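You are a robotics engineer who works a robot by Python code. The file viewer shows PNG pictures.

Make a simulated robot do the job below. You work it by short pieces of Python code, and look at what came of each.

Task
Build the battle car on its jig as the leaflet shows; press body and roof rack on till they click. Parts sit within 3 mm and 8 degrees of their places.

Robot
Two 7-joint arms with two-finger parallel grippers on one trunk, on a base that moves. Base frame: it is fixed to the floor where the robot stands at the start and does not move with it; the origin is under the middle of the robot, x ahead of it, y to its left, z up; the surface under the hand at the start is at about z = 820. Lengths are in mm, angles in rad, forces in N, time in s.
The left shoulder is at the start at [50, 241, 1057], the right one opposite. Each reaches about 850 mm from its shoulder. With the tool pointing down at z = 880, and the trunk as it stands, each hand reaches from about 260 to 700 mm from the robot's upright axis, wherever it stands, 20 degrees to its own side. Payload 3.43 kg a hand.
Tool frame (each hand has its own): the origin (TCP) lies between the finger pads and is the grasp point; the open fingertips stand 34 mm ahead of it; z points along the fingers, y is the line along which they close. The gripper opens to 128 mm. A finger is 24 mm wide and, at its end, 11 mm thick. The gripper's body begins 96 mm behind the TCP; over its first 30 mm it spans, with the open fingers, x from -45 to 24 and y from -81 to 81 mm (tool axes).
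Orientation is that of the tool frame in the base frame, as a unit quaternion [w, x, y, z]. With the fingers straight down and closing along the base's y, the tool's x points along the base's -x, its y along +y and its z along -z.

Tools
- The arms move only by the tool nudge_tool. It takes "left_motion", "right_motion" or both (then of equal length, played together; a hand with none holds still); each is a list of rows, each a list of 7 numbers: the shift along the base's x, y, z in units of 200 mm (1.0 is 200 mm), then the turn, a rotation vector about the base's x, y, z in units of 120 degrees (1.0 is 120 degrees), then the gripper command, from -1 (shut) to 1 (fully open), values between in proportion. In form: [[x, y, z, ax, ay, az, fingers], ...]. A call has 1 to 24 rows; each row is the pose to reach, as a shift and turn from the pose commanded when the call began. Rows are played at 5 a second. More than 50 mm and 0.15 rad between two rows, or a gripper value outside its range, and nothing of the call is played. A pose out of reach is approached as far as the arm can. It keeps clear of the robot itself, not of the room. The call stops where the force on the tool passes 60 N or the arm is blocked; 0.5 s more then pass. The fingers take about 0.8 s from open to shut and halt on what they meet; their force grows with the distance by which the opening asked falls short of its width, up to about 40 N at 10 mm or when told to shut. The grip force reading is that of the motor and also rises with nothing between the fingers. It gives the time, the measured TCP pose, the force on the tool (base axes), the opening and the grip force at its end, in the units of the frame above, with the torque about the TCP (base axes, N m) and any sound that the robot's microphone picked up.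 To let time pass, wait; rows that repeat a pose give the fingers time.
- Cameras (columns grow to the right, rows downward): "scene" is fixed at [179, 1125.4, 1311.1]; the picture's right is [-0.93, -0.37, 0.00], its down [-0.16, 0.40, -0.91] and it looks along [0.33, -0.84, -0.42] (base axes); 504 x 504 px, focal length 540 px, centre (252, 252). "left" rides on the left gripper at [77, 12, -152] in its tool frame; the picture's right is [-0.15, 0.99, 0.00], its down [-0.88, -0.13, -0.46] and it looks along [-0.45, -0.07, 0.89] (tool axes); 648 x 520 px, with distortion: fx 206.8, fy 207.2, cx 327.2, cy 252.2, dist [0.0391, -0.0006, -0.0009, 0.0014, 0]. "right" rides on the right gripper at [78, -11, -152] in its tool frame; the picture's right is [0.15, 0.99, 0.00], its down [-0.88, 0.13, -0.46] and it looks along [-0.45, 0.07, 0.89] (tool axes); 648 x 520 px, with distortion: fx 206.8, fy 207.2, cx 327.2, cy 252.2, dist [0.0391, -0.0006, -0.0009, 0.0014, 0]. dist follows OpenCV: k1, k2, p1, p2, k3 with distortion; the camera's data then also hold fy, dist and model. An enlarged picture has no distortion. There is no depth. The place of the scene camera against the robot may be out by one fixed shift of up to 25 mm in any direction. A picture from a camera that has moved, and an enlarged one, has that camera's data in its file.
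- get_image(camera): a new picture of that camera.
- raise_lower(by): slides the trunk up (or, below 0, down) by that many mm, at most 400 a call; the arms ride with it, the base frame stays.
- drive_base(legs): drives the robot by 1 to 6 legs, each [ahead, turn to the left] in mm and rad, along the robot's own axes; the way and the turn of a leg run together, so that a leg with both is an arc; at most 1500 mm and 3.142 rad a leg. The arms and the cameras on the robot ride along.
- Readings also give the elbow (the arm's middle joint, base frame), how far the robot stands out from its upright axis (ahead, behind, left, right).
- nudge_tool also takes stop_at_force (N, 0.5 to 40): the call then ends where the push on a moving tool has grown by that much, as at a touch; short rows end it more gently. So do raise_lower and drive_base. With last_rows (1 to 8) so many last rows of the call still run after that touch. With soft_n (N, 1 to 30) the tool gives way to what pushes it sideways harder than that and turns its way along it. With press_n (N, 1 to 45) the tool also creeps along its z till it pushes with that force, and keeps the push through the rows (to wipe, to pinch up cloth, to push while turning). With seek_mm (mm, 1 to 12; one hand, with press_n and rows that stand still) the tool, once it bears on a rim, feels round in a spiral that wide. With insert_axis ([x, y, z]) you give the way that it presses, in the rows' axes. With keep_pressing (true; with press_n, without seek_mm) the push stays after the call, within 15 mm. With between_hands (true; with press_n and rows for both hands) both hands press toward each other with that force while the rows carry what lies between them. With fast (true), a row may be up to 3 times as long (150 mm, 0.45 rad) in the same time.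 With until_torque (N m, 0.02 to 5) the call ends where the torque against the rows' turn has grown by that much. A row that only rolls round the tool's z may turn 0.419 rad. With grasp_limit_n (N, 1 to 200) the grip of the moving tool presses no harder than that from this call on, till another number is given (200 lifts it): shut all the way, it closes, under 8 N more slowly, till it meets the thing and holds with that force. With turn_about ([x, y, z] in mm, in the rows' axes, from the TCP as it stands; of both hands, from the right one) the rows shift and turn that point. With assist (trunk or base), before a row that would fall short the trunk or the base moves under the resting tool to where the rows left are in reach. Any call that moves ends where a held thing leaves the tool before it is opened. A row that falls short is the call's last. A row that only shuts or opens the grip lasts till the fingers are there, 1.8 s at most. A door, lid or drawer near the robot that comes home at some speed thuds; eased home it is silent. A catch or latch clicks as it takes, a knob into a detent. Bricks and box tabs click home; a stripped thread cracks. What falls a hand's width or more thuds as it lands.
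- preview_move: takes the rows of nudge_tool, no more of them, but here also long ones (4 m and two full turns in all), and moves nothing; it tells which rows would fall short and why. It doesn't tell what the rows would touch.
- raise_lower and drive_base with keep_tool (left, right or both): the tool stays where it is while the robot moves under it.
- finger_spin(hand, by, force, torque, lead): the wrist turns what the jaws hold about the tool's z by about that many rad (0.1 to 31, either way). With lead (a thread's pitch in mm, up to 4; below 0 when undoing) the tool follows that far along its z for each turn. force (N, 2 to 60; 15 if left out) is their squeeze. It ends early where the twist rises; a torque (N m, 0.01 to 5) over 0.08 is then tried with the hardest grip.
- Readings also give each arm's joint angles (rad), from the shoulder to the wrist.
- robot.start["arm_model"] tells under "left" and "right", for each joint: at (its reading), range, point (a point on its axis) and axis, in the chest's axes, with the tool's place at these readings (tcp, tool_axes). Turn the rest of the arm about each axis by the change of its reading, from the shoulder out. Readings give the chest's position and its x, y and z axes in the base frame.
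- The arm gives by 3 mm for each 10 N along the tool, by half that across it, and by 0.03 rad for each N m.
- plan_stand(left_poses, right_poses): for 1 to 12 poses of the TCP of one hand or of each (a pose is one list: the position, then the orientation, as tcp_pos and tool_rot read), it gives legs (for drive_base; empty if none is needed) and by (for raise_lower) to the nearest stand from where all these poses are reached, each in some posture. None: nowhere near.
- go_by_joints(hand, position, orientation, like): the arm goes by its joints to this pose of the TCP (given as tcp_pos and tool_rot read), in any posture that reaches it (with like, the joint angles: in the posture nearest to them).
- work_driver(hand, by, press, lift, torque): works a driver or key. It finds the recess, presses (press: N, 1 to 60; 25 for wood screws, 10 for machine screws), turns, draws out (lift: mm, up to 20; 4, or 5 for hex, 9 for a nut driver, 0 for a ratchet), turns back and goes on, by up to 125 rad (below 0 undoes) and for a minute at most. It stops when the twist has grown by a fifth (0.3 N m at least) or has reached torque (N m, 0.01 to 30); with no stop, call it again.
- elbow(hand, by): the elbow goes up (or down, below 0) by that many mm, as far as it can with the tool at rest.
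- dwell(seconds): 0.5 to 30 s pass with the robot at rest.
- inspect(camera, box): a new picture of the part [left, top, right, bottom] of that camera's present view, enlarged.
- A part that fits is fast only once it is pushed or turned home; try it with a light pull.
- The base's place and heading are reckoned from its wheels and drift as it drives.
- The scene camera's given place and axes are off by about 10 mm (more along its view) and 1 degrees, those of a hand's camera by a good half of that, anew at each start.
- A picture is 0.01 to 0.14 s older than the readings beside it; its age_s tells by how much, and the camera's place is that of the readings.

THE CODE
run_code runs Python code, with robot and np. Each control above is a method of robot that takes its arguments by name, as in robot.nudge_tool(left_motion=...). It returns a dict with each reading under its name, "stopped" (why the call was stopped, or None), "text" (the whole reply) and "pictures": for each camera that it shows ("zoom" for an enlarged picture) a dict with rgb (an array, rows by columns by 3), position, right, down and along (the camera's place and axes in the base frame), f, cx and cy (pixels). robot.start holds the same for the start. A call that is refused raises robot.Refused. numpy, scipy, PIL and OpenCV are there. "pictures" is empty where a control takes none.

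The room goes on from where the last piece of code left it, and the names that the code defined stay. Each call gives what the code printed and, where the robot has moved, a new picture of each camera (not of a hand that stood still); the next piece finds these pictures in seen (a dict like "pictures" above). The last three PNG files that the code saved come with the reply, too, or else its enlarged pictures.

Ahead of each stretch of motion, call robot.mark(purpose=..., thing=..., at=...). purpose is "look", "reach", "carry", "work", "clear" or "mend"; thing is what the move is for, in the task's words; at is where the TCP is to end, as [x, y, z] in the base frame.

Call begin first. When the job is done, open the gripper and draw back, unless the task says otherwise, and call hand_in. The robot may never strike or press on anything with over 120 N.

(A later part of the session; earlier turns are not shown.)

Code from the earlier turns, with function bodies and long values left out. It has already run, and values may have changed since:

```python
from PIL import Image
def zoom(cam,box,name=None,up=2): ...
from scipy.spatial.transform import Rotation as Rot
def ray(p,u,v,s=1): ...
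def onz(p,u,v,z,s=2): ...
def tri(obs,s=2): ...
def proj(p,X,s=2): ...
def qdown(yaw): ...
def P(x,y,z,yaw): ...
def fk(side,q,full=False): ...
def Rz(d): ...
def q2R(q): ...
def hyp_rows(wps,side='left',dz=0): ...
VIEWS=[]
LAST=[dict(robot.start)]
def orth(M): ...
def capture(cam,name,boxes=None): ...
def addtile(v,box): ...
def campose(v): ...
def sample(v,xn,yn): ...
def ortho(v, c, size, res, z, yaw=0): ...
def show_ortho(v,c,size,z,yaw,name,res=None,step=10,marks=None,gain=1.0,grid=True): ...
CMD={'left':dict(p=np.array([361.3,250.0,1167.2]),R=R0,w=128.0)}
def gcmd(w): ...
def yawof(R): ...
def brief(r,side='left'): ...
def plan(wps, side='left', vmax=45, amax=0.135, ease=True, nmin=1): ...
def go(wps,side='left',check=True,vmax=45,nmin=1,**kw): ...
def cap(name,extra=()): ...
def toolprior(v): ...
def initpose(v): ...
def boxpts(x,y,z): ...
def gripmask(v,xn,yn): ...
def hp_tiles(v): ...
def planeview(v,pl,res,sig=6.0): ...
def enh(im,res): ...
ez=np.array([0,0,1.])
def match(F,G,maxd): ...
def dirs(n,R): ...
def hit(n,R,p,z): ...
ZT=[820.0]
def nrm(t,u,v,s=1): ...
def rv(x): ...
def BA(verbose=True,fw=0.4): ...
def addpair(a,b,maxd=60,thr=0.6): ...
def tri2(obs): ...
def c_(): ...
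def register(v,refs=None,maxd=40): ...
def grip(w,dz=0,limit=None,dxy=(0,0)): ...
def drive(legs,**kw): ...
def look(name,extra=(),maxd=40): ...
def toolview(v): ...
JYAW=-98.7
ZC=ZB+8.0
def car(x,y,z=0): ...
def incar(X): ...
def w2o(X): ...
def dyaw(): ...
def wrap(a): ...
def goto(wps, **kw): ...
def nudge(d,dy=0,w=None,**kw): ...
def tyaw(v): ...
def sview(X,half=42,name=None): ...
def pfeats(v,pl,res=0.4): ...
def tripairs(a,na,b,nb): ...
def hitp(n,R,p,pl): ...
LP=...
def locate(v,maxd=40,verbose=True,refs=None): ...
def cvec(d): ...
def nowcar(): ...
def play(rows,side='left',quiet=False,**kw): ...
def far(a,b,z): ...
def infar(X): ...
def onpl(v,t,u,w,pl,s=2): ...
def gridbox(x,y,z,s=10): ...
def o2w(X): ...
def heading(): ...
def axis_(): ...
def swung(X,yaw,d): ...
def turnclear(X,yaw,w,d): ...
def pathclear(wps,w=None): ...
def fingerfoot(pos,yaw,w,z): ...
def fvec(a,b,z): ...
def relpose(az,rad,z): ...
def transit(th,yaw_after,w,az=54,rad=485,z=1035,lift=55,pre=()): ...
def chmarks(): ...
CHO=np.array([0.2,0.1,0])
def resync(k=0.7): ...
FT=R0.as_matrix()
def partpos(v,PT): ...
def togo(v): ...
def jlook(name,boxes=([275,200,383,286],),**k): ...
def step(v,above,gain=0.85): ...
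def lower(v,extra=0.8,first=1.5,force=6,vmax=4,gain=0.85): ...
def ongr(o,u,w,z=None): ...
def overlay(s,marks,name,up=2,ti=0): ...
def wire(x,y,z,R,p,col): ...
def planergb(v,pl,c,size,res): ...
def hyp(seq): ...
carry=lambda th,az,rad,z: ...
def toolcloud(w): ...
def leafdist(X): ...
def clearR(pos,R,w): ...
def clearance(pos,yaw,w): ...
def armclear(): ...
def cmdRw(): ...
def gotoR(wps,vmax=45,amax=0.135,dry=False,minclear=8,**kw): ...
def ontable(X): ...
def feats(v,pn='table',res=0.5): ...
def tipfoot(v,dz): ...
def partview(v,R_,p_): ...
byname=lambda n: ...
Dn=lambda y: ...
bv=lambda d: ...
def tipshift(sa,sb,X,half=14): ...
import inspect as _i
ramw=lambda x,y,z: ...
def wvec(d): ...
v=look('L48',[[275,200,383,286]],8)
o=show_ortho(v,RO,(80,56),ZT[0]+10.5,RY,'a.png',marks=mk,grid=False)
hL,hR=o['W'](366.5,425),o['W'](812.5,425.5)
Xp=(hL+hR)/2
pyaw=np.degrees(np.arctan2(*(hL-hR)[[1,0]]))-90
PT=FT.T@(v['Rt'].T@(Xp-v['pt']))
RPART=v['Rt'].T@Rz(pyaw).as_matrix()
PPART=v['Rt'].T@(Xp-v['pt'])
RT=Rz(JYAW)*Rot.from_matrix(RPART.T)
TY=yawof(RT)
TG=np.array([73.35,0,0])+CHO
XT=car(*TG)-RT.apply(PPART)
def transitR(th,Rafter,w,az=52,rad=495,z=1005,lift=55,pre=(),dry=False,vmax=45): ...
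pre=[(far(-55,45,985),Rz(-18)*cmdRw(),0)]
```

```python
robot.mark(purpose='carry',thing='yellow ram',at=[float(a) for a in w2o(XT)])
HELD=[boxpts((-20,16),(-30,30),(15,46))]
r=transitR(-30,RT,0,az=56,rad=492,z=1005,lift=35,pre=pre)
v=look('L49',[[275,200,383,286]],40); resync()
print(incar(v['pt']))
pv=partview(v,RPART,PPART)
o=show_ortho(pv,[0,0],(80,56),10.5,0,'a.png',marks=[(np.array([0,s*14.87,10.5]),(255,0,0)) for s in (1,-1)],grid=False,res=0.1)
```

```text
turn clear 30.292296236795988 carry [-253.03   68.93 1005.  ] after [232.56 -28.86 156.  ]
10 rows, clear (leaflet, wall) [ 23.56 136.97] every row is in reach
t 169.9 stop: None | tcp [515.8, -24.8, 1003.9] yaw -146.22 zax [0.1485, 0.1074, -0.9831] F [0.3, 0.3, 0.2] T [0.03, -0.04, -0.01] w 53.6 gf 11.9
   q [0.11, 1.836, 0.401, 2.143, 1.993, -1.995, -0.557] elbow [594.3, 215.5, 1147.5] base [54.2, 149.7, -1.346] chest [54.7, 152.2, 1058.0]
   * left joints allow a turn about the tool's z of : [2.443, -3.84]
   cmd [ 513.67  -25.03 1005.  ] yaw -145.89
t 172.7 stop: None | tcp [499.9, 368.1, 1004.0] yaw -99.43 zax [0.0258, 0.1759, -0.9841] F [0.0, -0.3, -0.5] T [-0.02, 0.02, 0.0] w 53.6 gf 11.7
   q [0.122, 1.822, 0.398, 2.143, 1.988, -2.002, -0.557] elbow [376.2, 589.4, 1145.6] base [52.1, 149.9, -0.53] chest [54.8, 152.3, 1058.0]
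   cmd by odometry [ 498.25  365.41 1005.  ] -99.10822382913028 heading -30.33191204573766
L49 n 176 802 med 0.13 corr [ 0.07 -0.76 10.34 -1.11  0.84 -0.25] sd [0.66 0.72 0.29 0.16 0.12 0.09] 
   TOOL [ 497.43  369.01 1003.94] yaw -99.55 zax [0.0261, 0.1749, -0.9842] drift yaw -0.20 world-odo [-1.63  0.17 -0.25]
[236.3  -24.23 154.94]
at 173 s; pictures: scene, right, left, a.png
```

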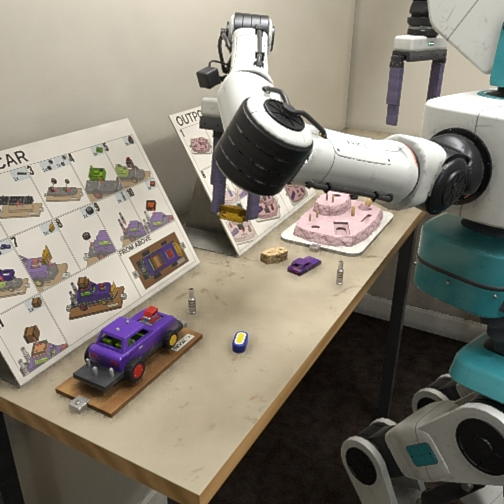

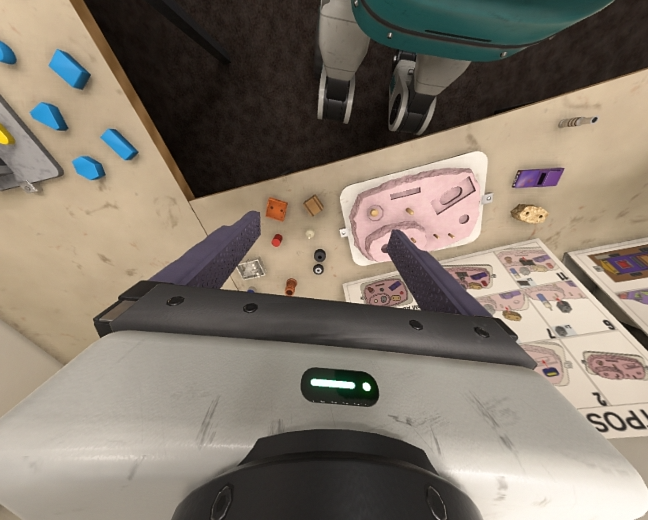

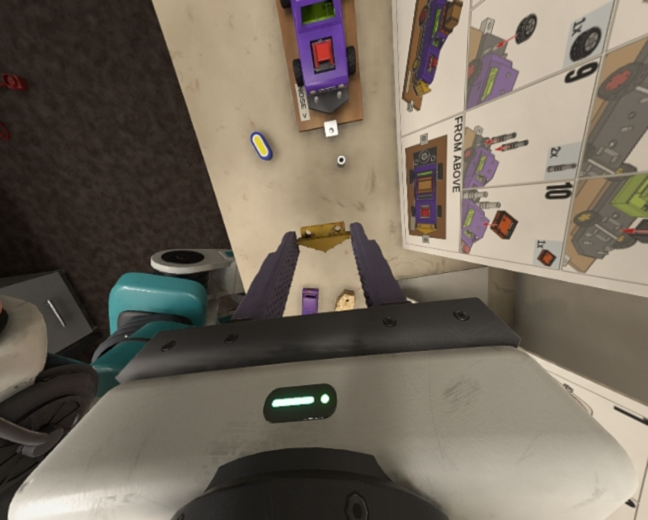

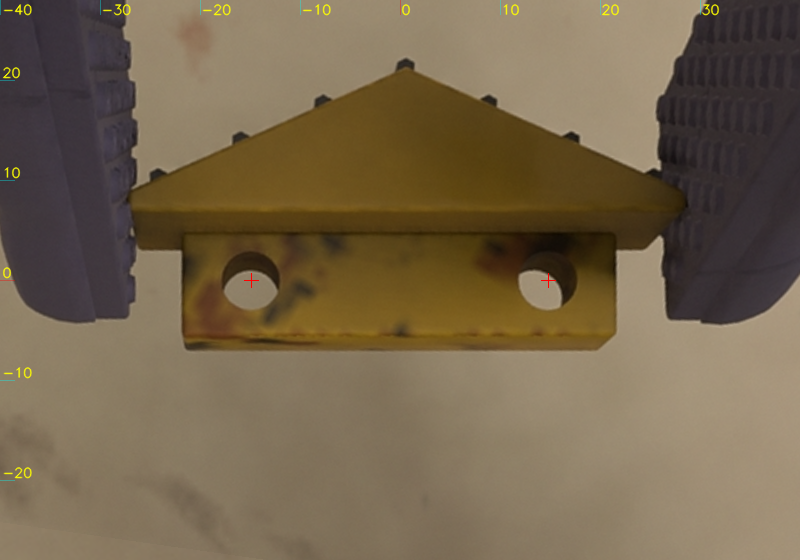

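```python
t=addtile(v,[290,85,398,171]); v49=v
o2=show_ortho(v,car(110,0,0),(80,120),ZC+10,JYAW,'b.png',marks=chmarks(),grid=False,res=0.12,gain=1.3)
r=gotoR([(XT+Rz(JYAW).apply([22,0,62]),RT,0),(XT+Rz(JYAW).apply([3,0,26]),RT,0)])
v=jlook('L50',[[275,200,383,286],[275,130,383,216]])
o=show_ortho(v,car(70,0,0),(90,70),ZC+10,JYAW,'a.png',marks=chmarks(),grid=False,res=0.08,gain=1.3)
```

```text
6 rows, clear (leaflet, wall) [ 74.79 223.18] every row is in reach
t 174.5 stop: None | tcp [545.4, 510.8, 914.4] yaw -98.87 zax [0.0278, 0.1758, -0.984] F [-0.5, 0.9, -0.6] T [0.01, 0.03, 0.01] w 53.6 gf 12.6
   q [0.782, 2.1, -0.794, 2.023, 1.765, -1.541, -1.131] elbow [279.8, 619.6, 1171.9] base [52.1, 149.9, -0.53] chest [54.3, 152.2, 1058.3]
   * left joints allow a turn about the tool's z of : [1.745, -4.363]
   cmd [544.87 509.39 915.  ] yaw -98.57
L50 n 71 495 med 0.09 corr [ 0.05 -0.36 -0.7   0.15 -0.42  0.14] sd [0.88 0.73 0.32 0.12 0.07 0.09] 
   TOOL [543.44 510.61 914.29] yaw -99.06 zax [0.0283, 0.1753, -0.9841] drift yaw -0.24 world-odo [-0.97 -0.41  0.14]
PART [75.31 -0.16 25.32] to go [ -1.76   0.26 -25.32] dyaw 0.28
at 175 s; pictures: scene, left, b.png, a.png
```

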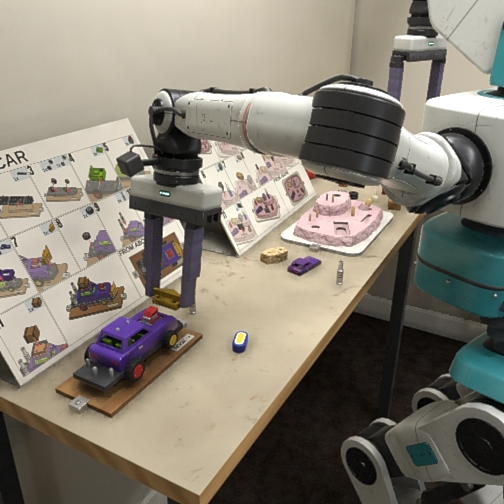

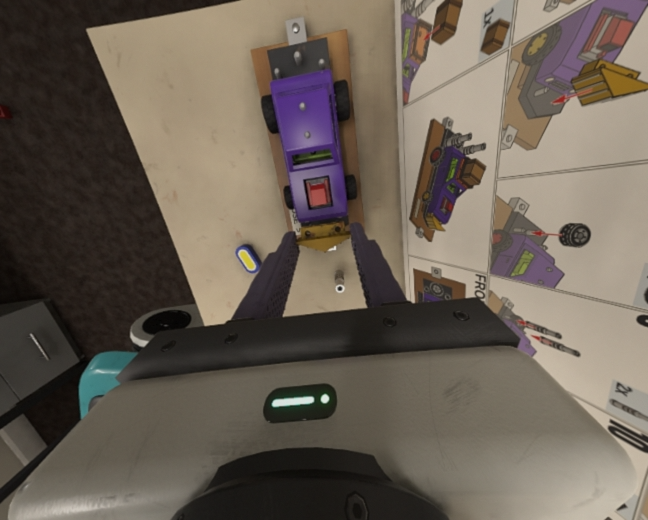

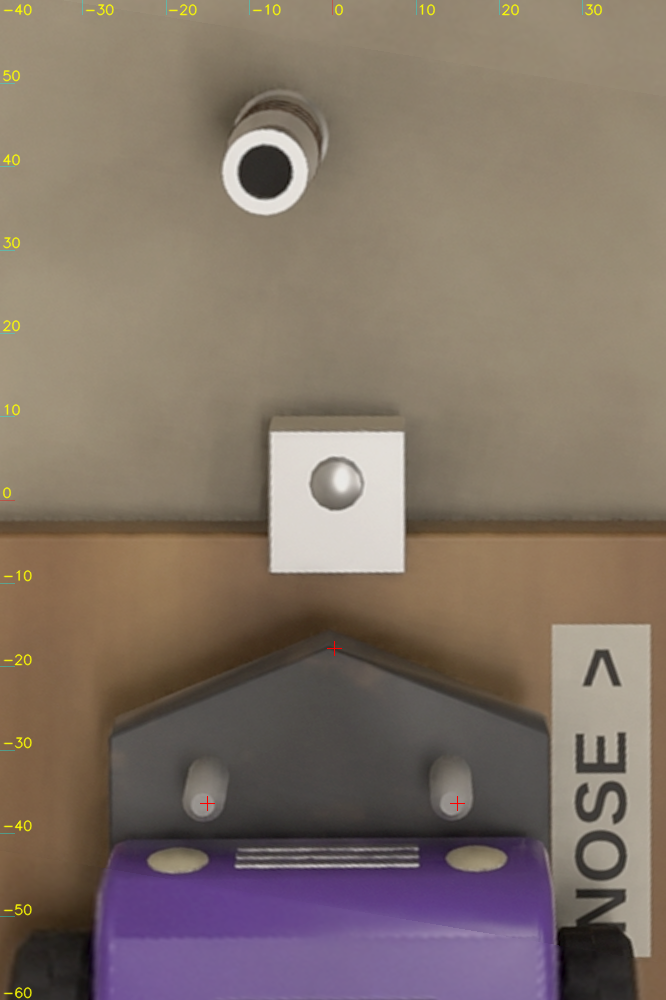

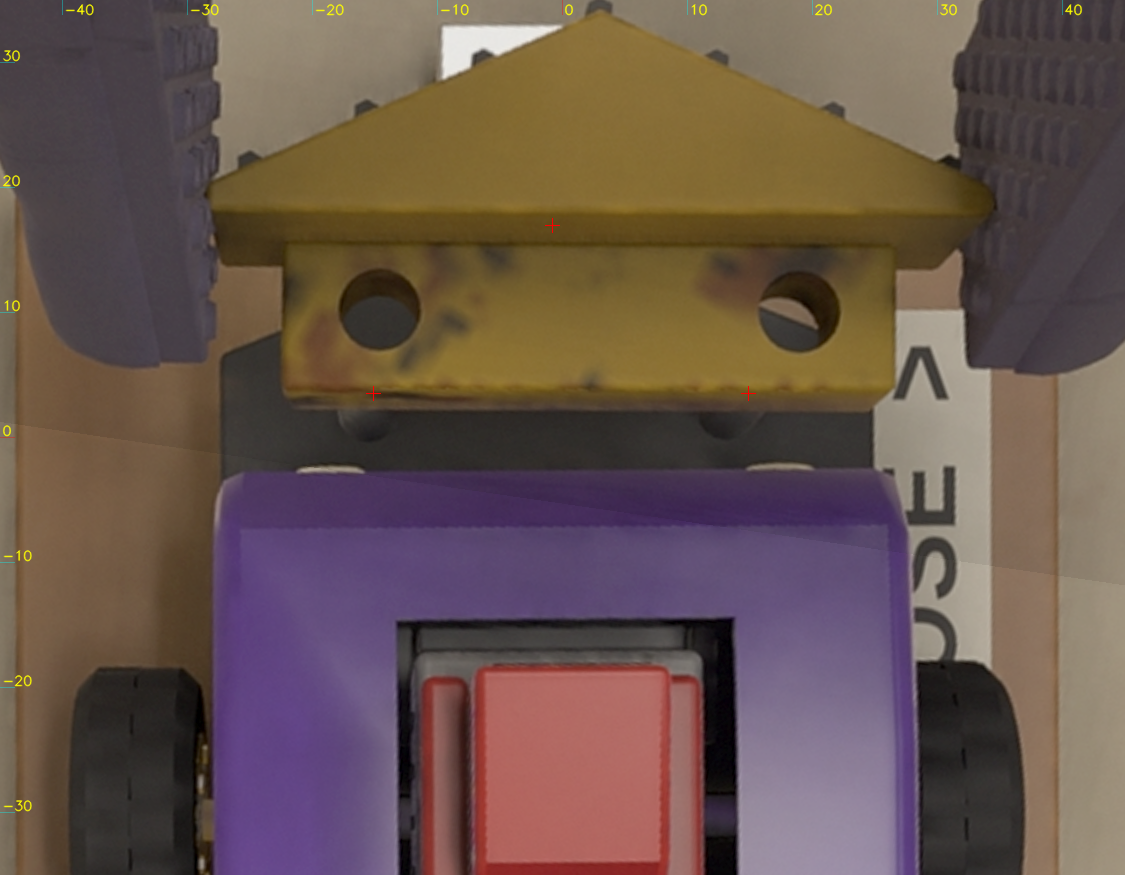

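```python
v50=v; addtile(v,[290,235,398,321]); addtile(v,[250,25,358,111]); addtile(v,[250,75,358,161])
z=zoom('left',[400,100,648,380],'c.png',up=1.6)
TG=np.array([73.45,0.55,0])
r=step(v,12.5,0.75)
v=jlook('L51',[[275,200,383,286]])
o=show_ortho(v,car(73.45,0.55,0),(80,50),ZC+10,JYAW,'a.png',marks=[(car(73.45,0.55+s*15,10),(255,0,0)) for s in (1,-1)],grid=False,res=0.07,gain=1.5)
```

```text
PART [75.31 -0.16 25.32] to go [ -1.86   0.71 -25.32] dyaw 0.28
t 176.5 stop: None | tcp [545.7, 512.7, 901.9] yaw -98.37 zax [0.0227, 0.1749, -0.9843] F [0.1, -0.3, -0.5] T [-0.03, -0.03, -0.02] w 53.6 gf 12.4
   q [0.778, 2.094, -0.831, 2.026, 1.747, -1.508, -1.122] elbow [282.0, 618.5, 1170.8] base [52.1, 149.9, -0.53] chest [54.4, 152.3, 1058.3]
   * left joints allow a turn about the tool's z of : [1.745, -4.363]
   cmd [545.6  510.69 902.18] yaw -98.29
L51 n 71 458 med 0.09 corr [-0.13 -1.05  0.6   0.51 -0.89  0.12] sd [0.91 0.74 0.32 0.11 0.06 0.09] 
   TOOL [544.22 512.53 902.19] yaw -98.55 zax [0.0246, 0.1754, -0.9842] drift yaw -0.21 world-odo [-0.45 -1.3   0.12]
PART [73.31  0.11 13.21] to go [  0.14   0.44 -13.21] dyaw -0.23
at 176 s; pictures: scene, left, c.png, a.png
```

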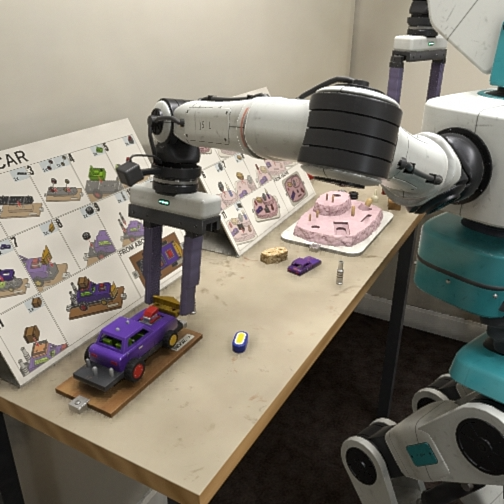

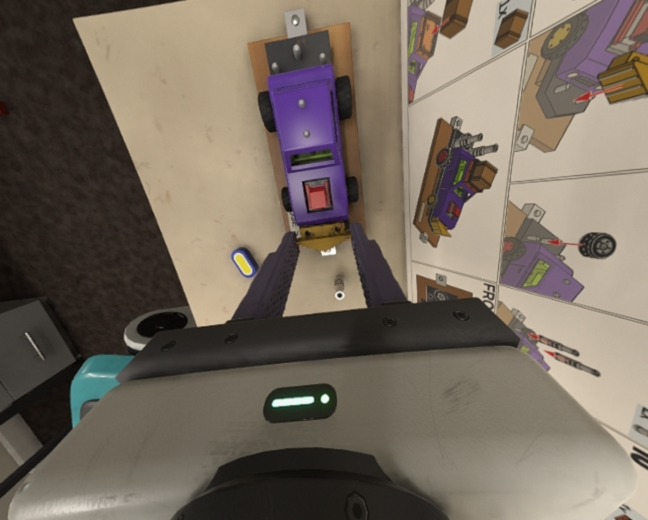

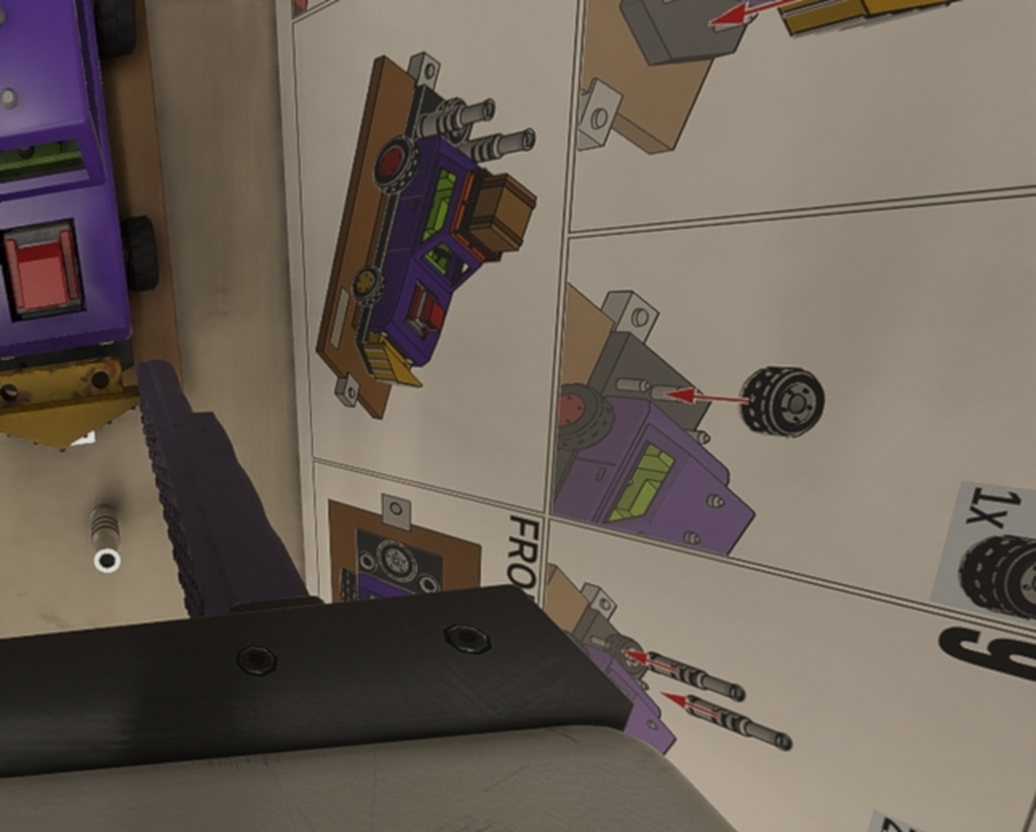

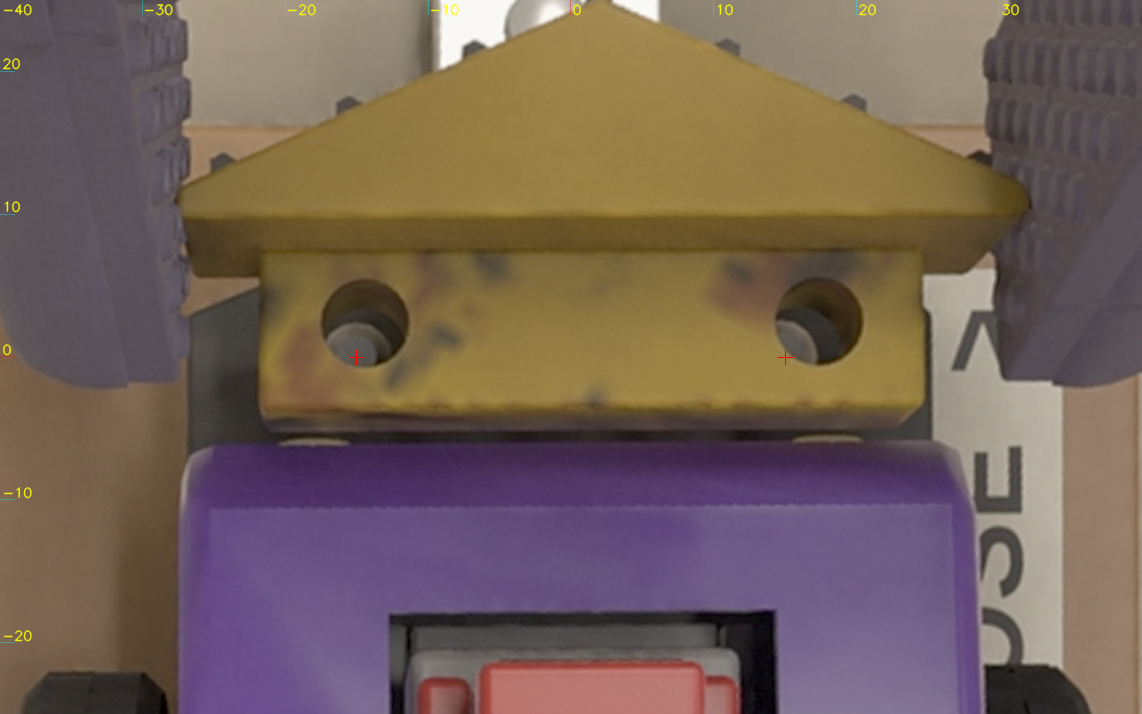

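```python
r=lower(v,extra=0.8,first=1.5,force=5,gain=0.7)
v=jlook('L52',[[275,200,383,286]])
o=show_ortho(v,car(73.45,0.55,0),(80,60),ZC+10,JYAW,'a.png',marks=[(car(73.45,0.55+s*15,10),(255,0,0)) for s in (1,-1)],grid=False,res=0.08,gain=1.5)
s=sview(car(73,0,10),30,'b.png')
```

```text
PART [73.31  0.11 13.21] to go [  0.14   0.44 -13.21] dyaw -0.23
t 178.1 stop: stopped in row 5 (left hand): the force on the tool changed by as much as was asked; the commanded pose now lies on the row's line, as far along as the tool got | tcp [545.4, 512.4, 888.6] yaw -98.37 zax [0.0227, 0.1749, -0.9843] F [-0.5, 0.7, 1.4] T [-0.01, 0.02, 0.01] w 53.6 gf 12.2
   q [0.773, 2.087, -0.864, 2.039, 1.728, -1.473, -1.11] elbow [281.2, 620.5, 1170.1] base [52.1, 149.9, -0.53] chest [54.3, 152.2, 1058.2]
   * left joints allow a turn about the tool's z of : [1.92, -4.363]
   * stopped in row 5 (left hand) : the force on the tool changed by as much as was asked; the commanded pose now lies on the row's line, as far along as the tool got
   cmd [545.89 510.55 888.59] yaw -98.29
L52 n 86 386 med 0.11 corr [ 0.82 -1.18  0.21 -0.69  1.11  1.33] sd [0.93 0.77 0.32 0.11 0.06 0.08] 
   TOOL [543.95 511.89 889.53] yaw -98.58 zax [0.0247, 0.1755, -0.9842] drift yaw -0.20 world-odo [-1.15 -0.19  1.33]
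PART [73.98 -0.06  0.55] to go [-0.53  0.61 -0.55] dyaw -0.20
at 178 s; pictures: scene, left, a.png, b.png
```

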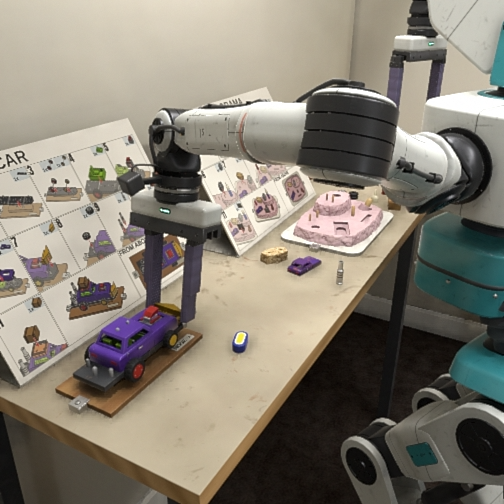

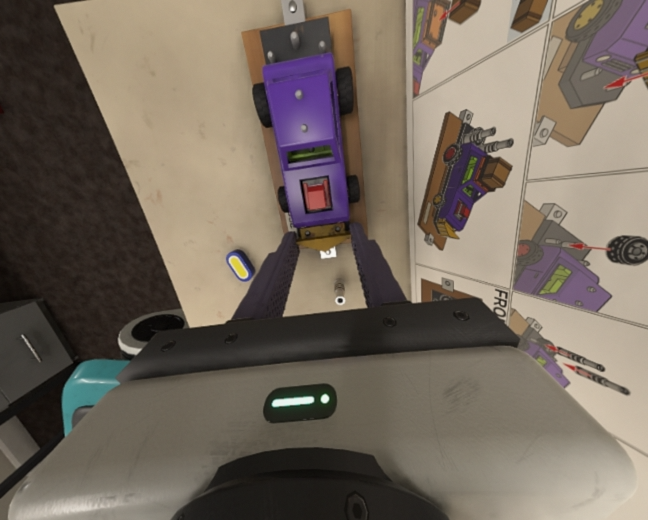

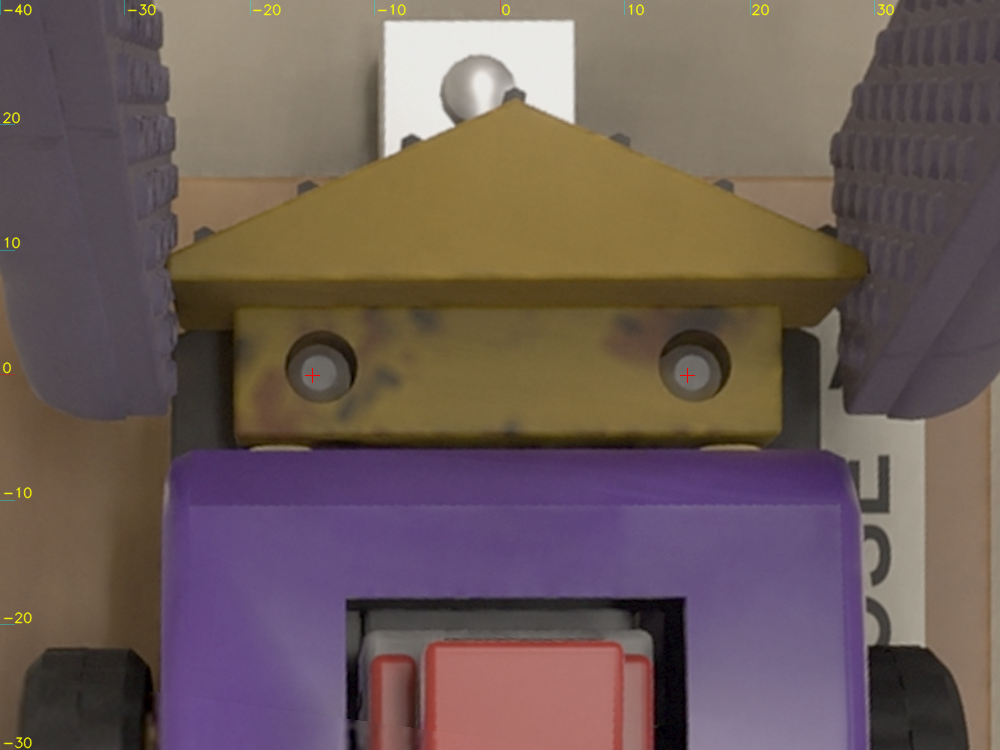

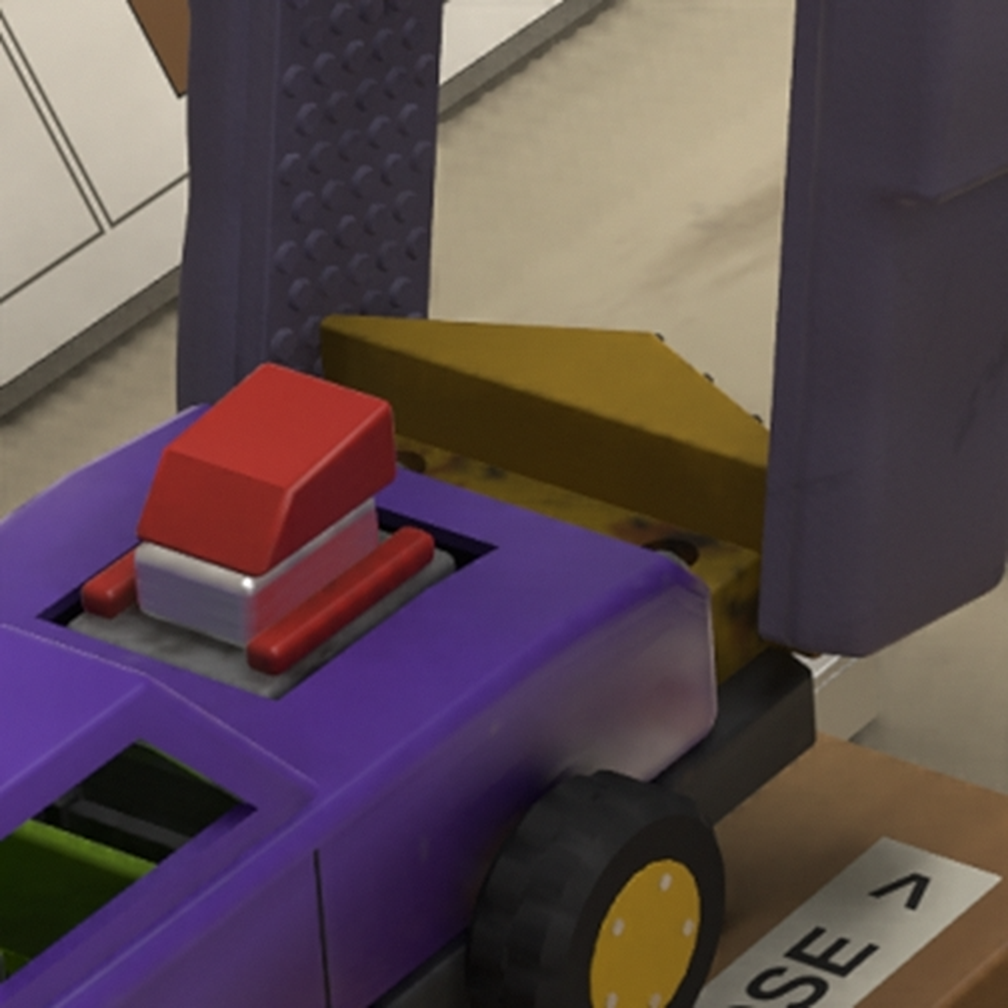

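```python
SP=far(-52,31,830.2)
ims=[]
for n in ('L45','L46','L48'):
    vv=byname(n); oo=show_ortho(vv,SP,(40,40),830.2,0,None,grid=False,res=0.1,gain=1.3); ims.append(oo['im'])
Image.fromarray(np.hstack(ims)).save('a.png')
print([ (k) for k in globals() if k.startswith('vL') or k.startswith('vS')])
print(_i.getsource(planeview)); print(LP); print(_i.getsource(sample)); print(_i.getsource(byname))
for psi in (-140,-150,-160,-170,-180,-190,-200):
    G=SP+Rz(psi).apply([-7.8,0,0]); G[2]=ZT[0]+35.6+2
    print(psi,clearR(G,Dn(psi),36),clearR(G+100*ez,Dn(psi),36),[hyp([(h,G+120*ez,Dn(psi)),(h,G,Dn(psi))])[:60] for h in (-78,-85)])
```

```text
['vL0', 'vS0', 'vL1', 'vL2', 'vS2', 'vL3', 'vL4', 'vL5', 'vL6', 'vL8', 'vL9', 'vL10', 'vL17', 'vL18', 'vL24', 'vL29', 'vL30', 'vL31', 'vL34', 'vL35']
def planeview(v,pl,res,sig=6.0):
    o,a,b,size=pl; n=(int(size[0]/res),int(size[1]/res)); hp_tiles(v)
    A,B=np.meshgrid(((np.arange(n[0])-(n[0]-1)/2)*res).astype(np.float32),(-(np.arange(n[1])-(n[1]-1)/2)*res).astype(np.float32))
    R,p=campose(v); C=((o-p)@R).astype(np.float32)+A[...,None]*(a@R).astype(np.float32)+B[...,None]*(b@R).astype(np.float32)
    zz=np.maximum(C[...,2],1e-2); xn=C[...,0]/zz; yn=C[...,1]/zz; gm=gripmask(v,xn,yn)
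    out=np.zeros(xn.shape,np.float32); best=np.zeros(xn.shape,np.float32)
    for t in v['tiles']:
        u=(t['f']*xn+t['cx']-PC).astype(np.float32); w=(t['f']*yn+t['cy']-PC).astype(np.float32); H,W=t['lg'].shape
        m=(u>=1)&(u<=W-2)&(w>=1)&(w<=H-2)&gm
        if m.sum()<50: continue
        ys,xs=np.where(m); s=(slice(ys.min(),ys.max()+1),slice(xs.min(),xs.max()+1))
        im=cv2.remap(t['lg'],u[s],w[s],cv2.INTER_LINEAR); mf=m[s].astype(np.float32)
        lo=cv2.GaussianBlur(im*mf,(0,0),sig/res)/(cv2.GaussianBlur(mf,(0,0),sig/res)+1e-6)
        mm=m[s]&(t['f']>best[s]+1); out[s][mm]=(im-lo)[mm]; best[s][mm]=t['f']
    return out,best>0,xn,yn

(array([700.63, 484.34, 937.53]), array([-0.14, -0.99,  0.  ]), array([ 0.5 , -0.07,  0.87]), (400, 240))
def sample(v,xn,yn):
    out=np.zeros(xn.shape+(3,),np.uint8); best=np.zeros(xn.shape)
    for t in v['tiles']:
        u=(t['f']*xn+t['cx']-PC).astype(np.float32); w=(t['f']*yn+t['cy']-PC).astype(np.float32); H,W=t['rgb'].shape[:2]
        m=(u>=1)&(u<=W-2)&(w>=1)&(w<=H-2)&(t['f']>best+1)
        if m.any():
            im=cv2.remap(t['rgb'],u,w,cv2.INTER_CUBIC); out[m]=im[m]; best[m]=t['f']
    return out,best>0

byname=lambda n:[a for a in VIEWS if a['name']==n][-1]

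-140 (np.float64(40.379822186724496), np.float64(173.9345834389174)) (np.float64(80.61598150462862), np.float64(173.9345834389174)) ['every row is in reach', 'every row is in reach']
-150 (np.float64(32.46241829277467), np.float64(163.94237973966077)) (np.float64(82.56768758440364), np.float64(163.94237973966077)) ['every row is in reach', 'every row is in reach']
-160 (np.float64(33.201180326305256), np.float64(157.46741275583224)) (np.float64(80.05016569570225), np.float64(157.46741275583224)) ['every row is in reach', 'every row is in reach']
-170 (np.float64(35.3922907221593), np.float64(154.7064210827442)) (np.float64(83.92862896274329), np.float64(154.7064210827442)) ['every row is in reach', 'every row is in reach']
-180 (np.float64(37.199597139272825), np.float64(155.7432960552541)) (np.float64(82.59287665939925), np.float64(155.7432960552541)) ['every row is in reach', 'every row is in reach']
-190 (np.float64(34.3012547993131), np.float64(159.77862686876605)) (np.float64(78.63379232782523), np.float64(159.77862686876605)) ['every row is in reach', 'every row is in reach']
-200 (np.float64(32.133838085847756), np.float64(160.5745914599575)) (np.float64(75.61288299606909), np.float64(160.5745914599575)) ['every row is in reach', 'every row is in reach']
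at 178 s; pictures: scene, a.png
```

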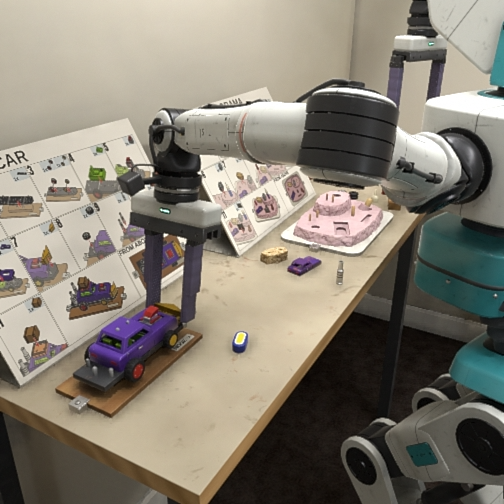

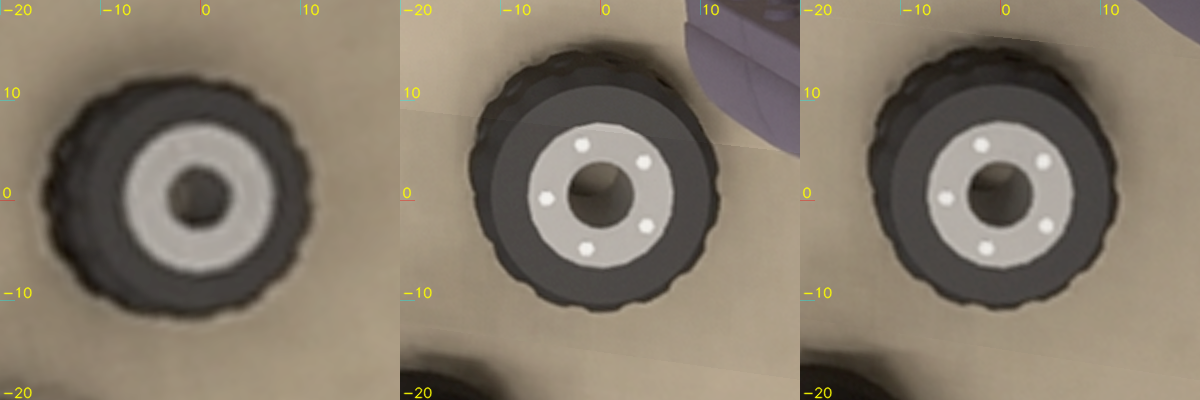

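```python
def leafview(v,ca,cb,size,res):
    o_,a,b,_=LP; n=(int(size[0]/res),int(size[1]/res))
    A,B=np.meshgrid(ca+(np.arange(n[0])-(n[0]-1)/2)*res,cb-(np.arange(n[1])-(n[1]-1)/2)*res)
    R,p=campose(v); C=((o_-p)@R)+A[...,None]*(a@R)+B[...,None]*(b@R); return sample(v,C[...,0]/C[...,2],C[...,1]/C[...,2])[0]
Xf=LP[0]+150*LP[1]-95*LP[2]; cand=[]
for vv in VIEWS:
    try: R,p=campose(vv)
    except Exception: continue
    C=(Xf-p)@R
    if C[2]<20: continue
    for t in vv['tiles']:
        u,w=t['f']*C[0]/C[2]+t['cx'],t['f']*C[1]/C[2]+t['cy']; H,W=t['rgb'].shape[:2]
        if 0<u<W and 0<w<H and (vv['cam']=='scene' or gripmask(vv,np.array([[C[0]/C[2]]],np.float32),np.array([[C[1]/C[2]]],np.float32)).all()): cand.append((round(t['f']/C[2],2),vv['name'],vv['id']))
cand.sort(reverse=True); print(cand[:10])
ims=[leafview([a for a in VIEWS if a['id']==c[2]][0],150,-95,(110,45),0.1) for c in cand[:3]]
Image.fromarray(np.vstack(ims)).save('a.png')
```

```text
[(np.float64(3.9), 'L5', 8), (np.float64(3.29), 'S0', 2), (np.float64(3.13), 'L38', 57), (np.float64(3.08), 'L37', 55), (np.float64(2.79), 'L36', 54), (np.float64(2.66), 'S0', 2), (np.float64(2.2), 'L0', 0), (np.float64(2.06), 'L26', 41), (np.float64(2.05), 'L26', 41), (np.float64(2.03), 'L49', 79)]
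at 178 s; pictures: a.png
```

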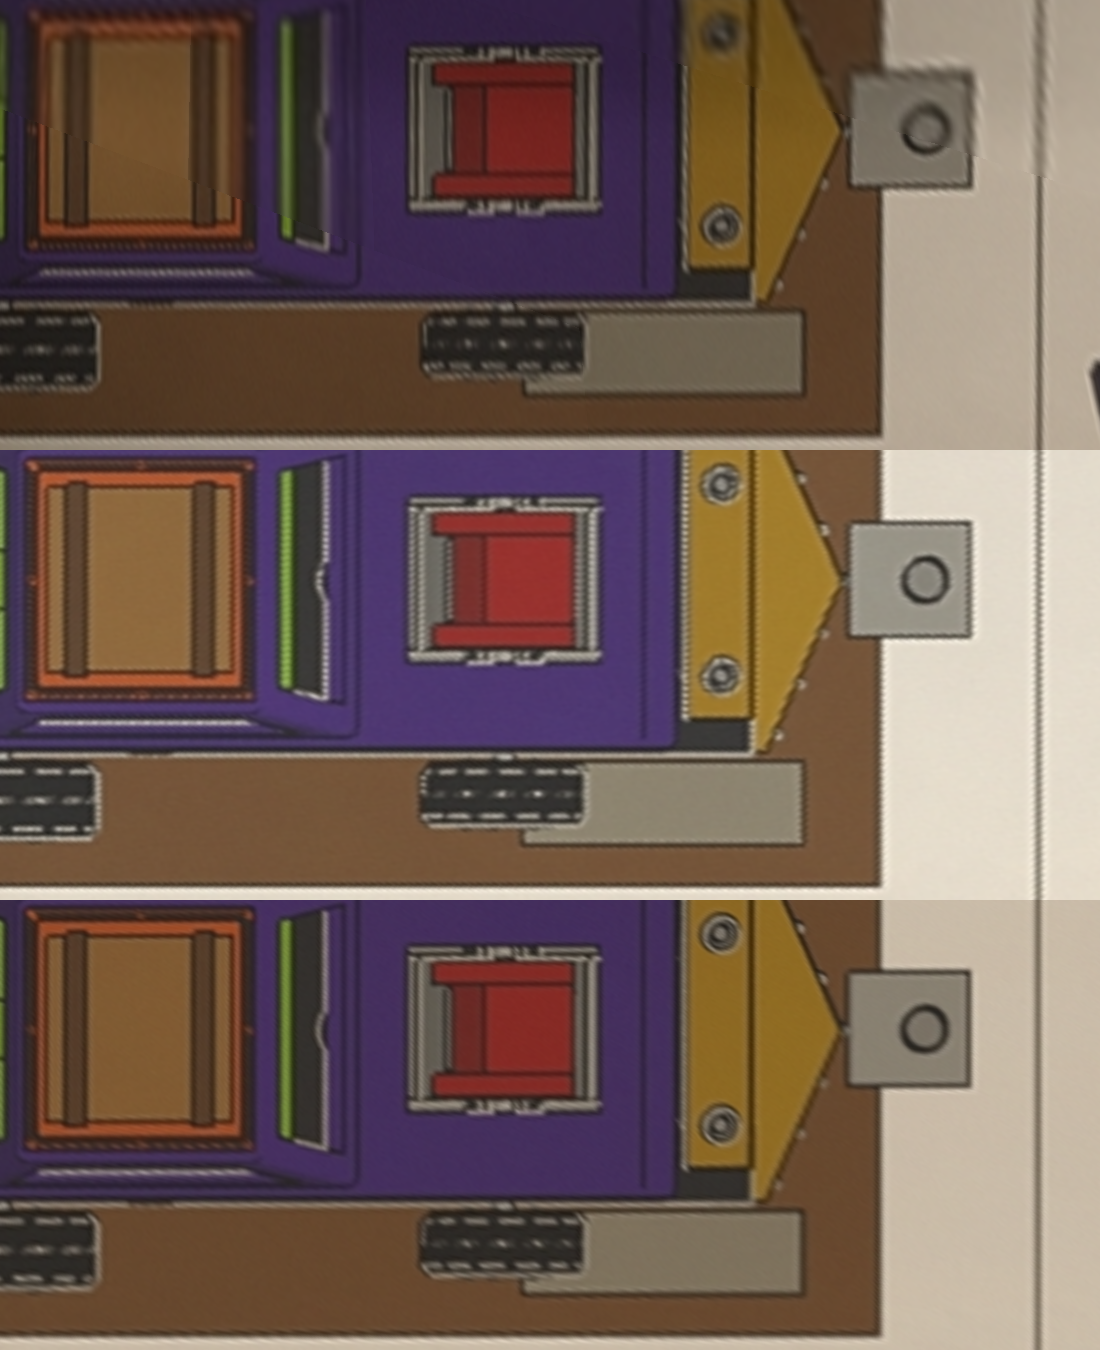

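```python
ims=[leafview([a for a in VIEWS if a['id']==i][0],80,-85.5,(40,44),0.1) for i in (2,57,55,54,8,41)]
Image.fromarray(np.vstack([np.hstack(ims[:3]),np.hstack(ims[3:])])).save('a.png')
```

```text
at 178 s; pictures: a.png
```

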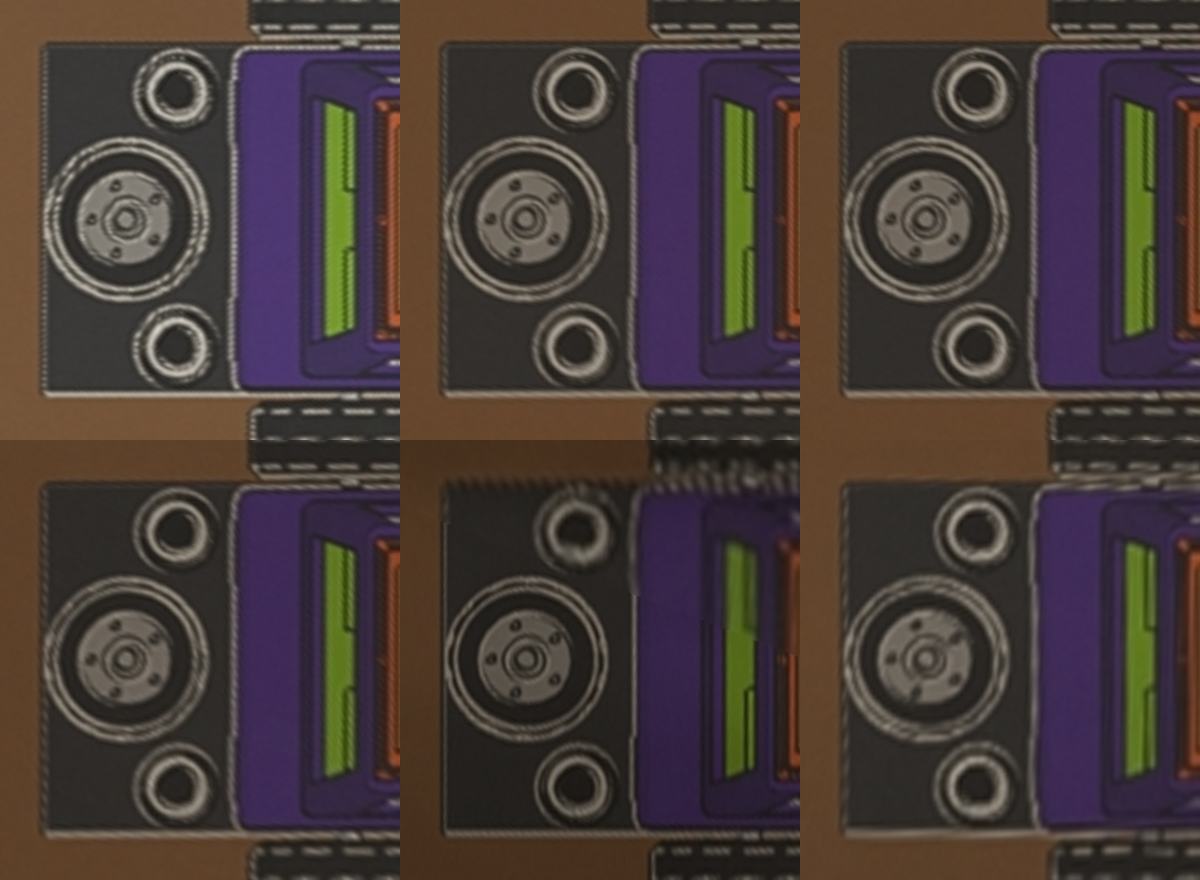

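```python
SP=far(-52,31,830.2)+[0.5,0,0]; PSI=-159
GS=SP+Rz(PSI).apply([-7.8,0,0]); GS[2]=ZT[0]+35.6+2.0
_=transitR(-79,Dn(PSI),38,az=42,rad=495,z=1015,lift=55,dry=True)
robot.mark(purpose='clear',thing='yellow ram',at=[float(a) for a in c_()+[0,0,55]])
r=grip(63); HELD=[]
v=look('L53',[[275,200,383,286]],8)
o=show_ortho(v,car(73.45,0.55,0),(90,60),ZC+10,JYAW,'a.png',marks=[(car(73.45,0.55+s*15,10),(255,0,0)) for s in (1,-1)],grid=False,res=0.1,gain=1.5)
```

```text
turn clear 32.89676609279336 carry [-532.38   54.38 1015.  ] after [751.19   3.78 166.  ]
9 rows, clear (leaflet, wall) [ 56.12 186.66] every row is in reach
t 178.9 stop: None | tcp [545.3, 512.4, 888.5] yaw -98.54 zax [0.0245, 0.1761, -0.9841] F [0.8, 0.4, -0.5] T [-0.04, -0.02, 0.02] w 63.0 gf 0.1
   q [0.773, 2.087, -0.864, 2.039, 1.728, -1.473, -1.11] elbow [281.2, 620.5, 1170.1] base [52.1, 149.9, -0.53] chest [54.3, 152.3, 1058.2]
   * left_mean force : [0.31, -0.12, 0.16]
   * right_mean force : [0.17, -0.4, 0.07]
   * left joints allow a turn about the tool's z of : [1.92, -4.363]
   cmd [545.89 510.55 888.59] yaw -98.29
L53 n 70 386 med 0.09 corr [ 0.46 -0.49  0.96 -0.02 -0.08  1.44] sd [0.94 0.78 0.33 0.11 0.06 0.09] 
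   TOOL [543.89 511.86 889.52] yaw -98.58 zax [0.0244, 0.1756, -0.9842] drift yaw -0.14 world-odo [-1.17 -0.26  1.44]
at 179 s; pictures: scene, left, a.png
```

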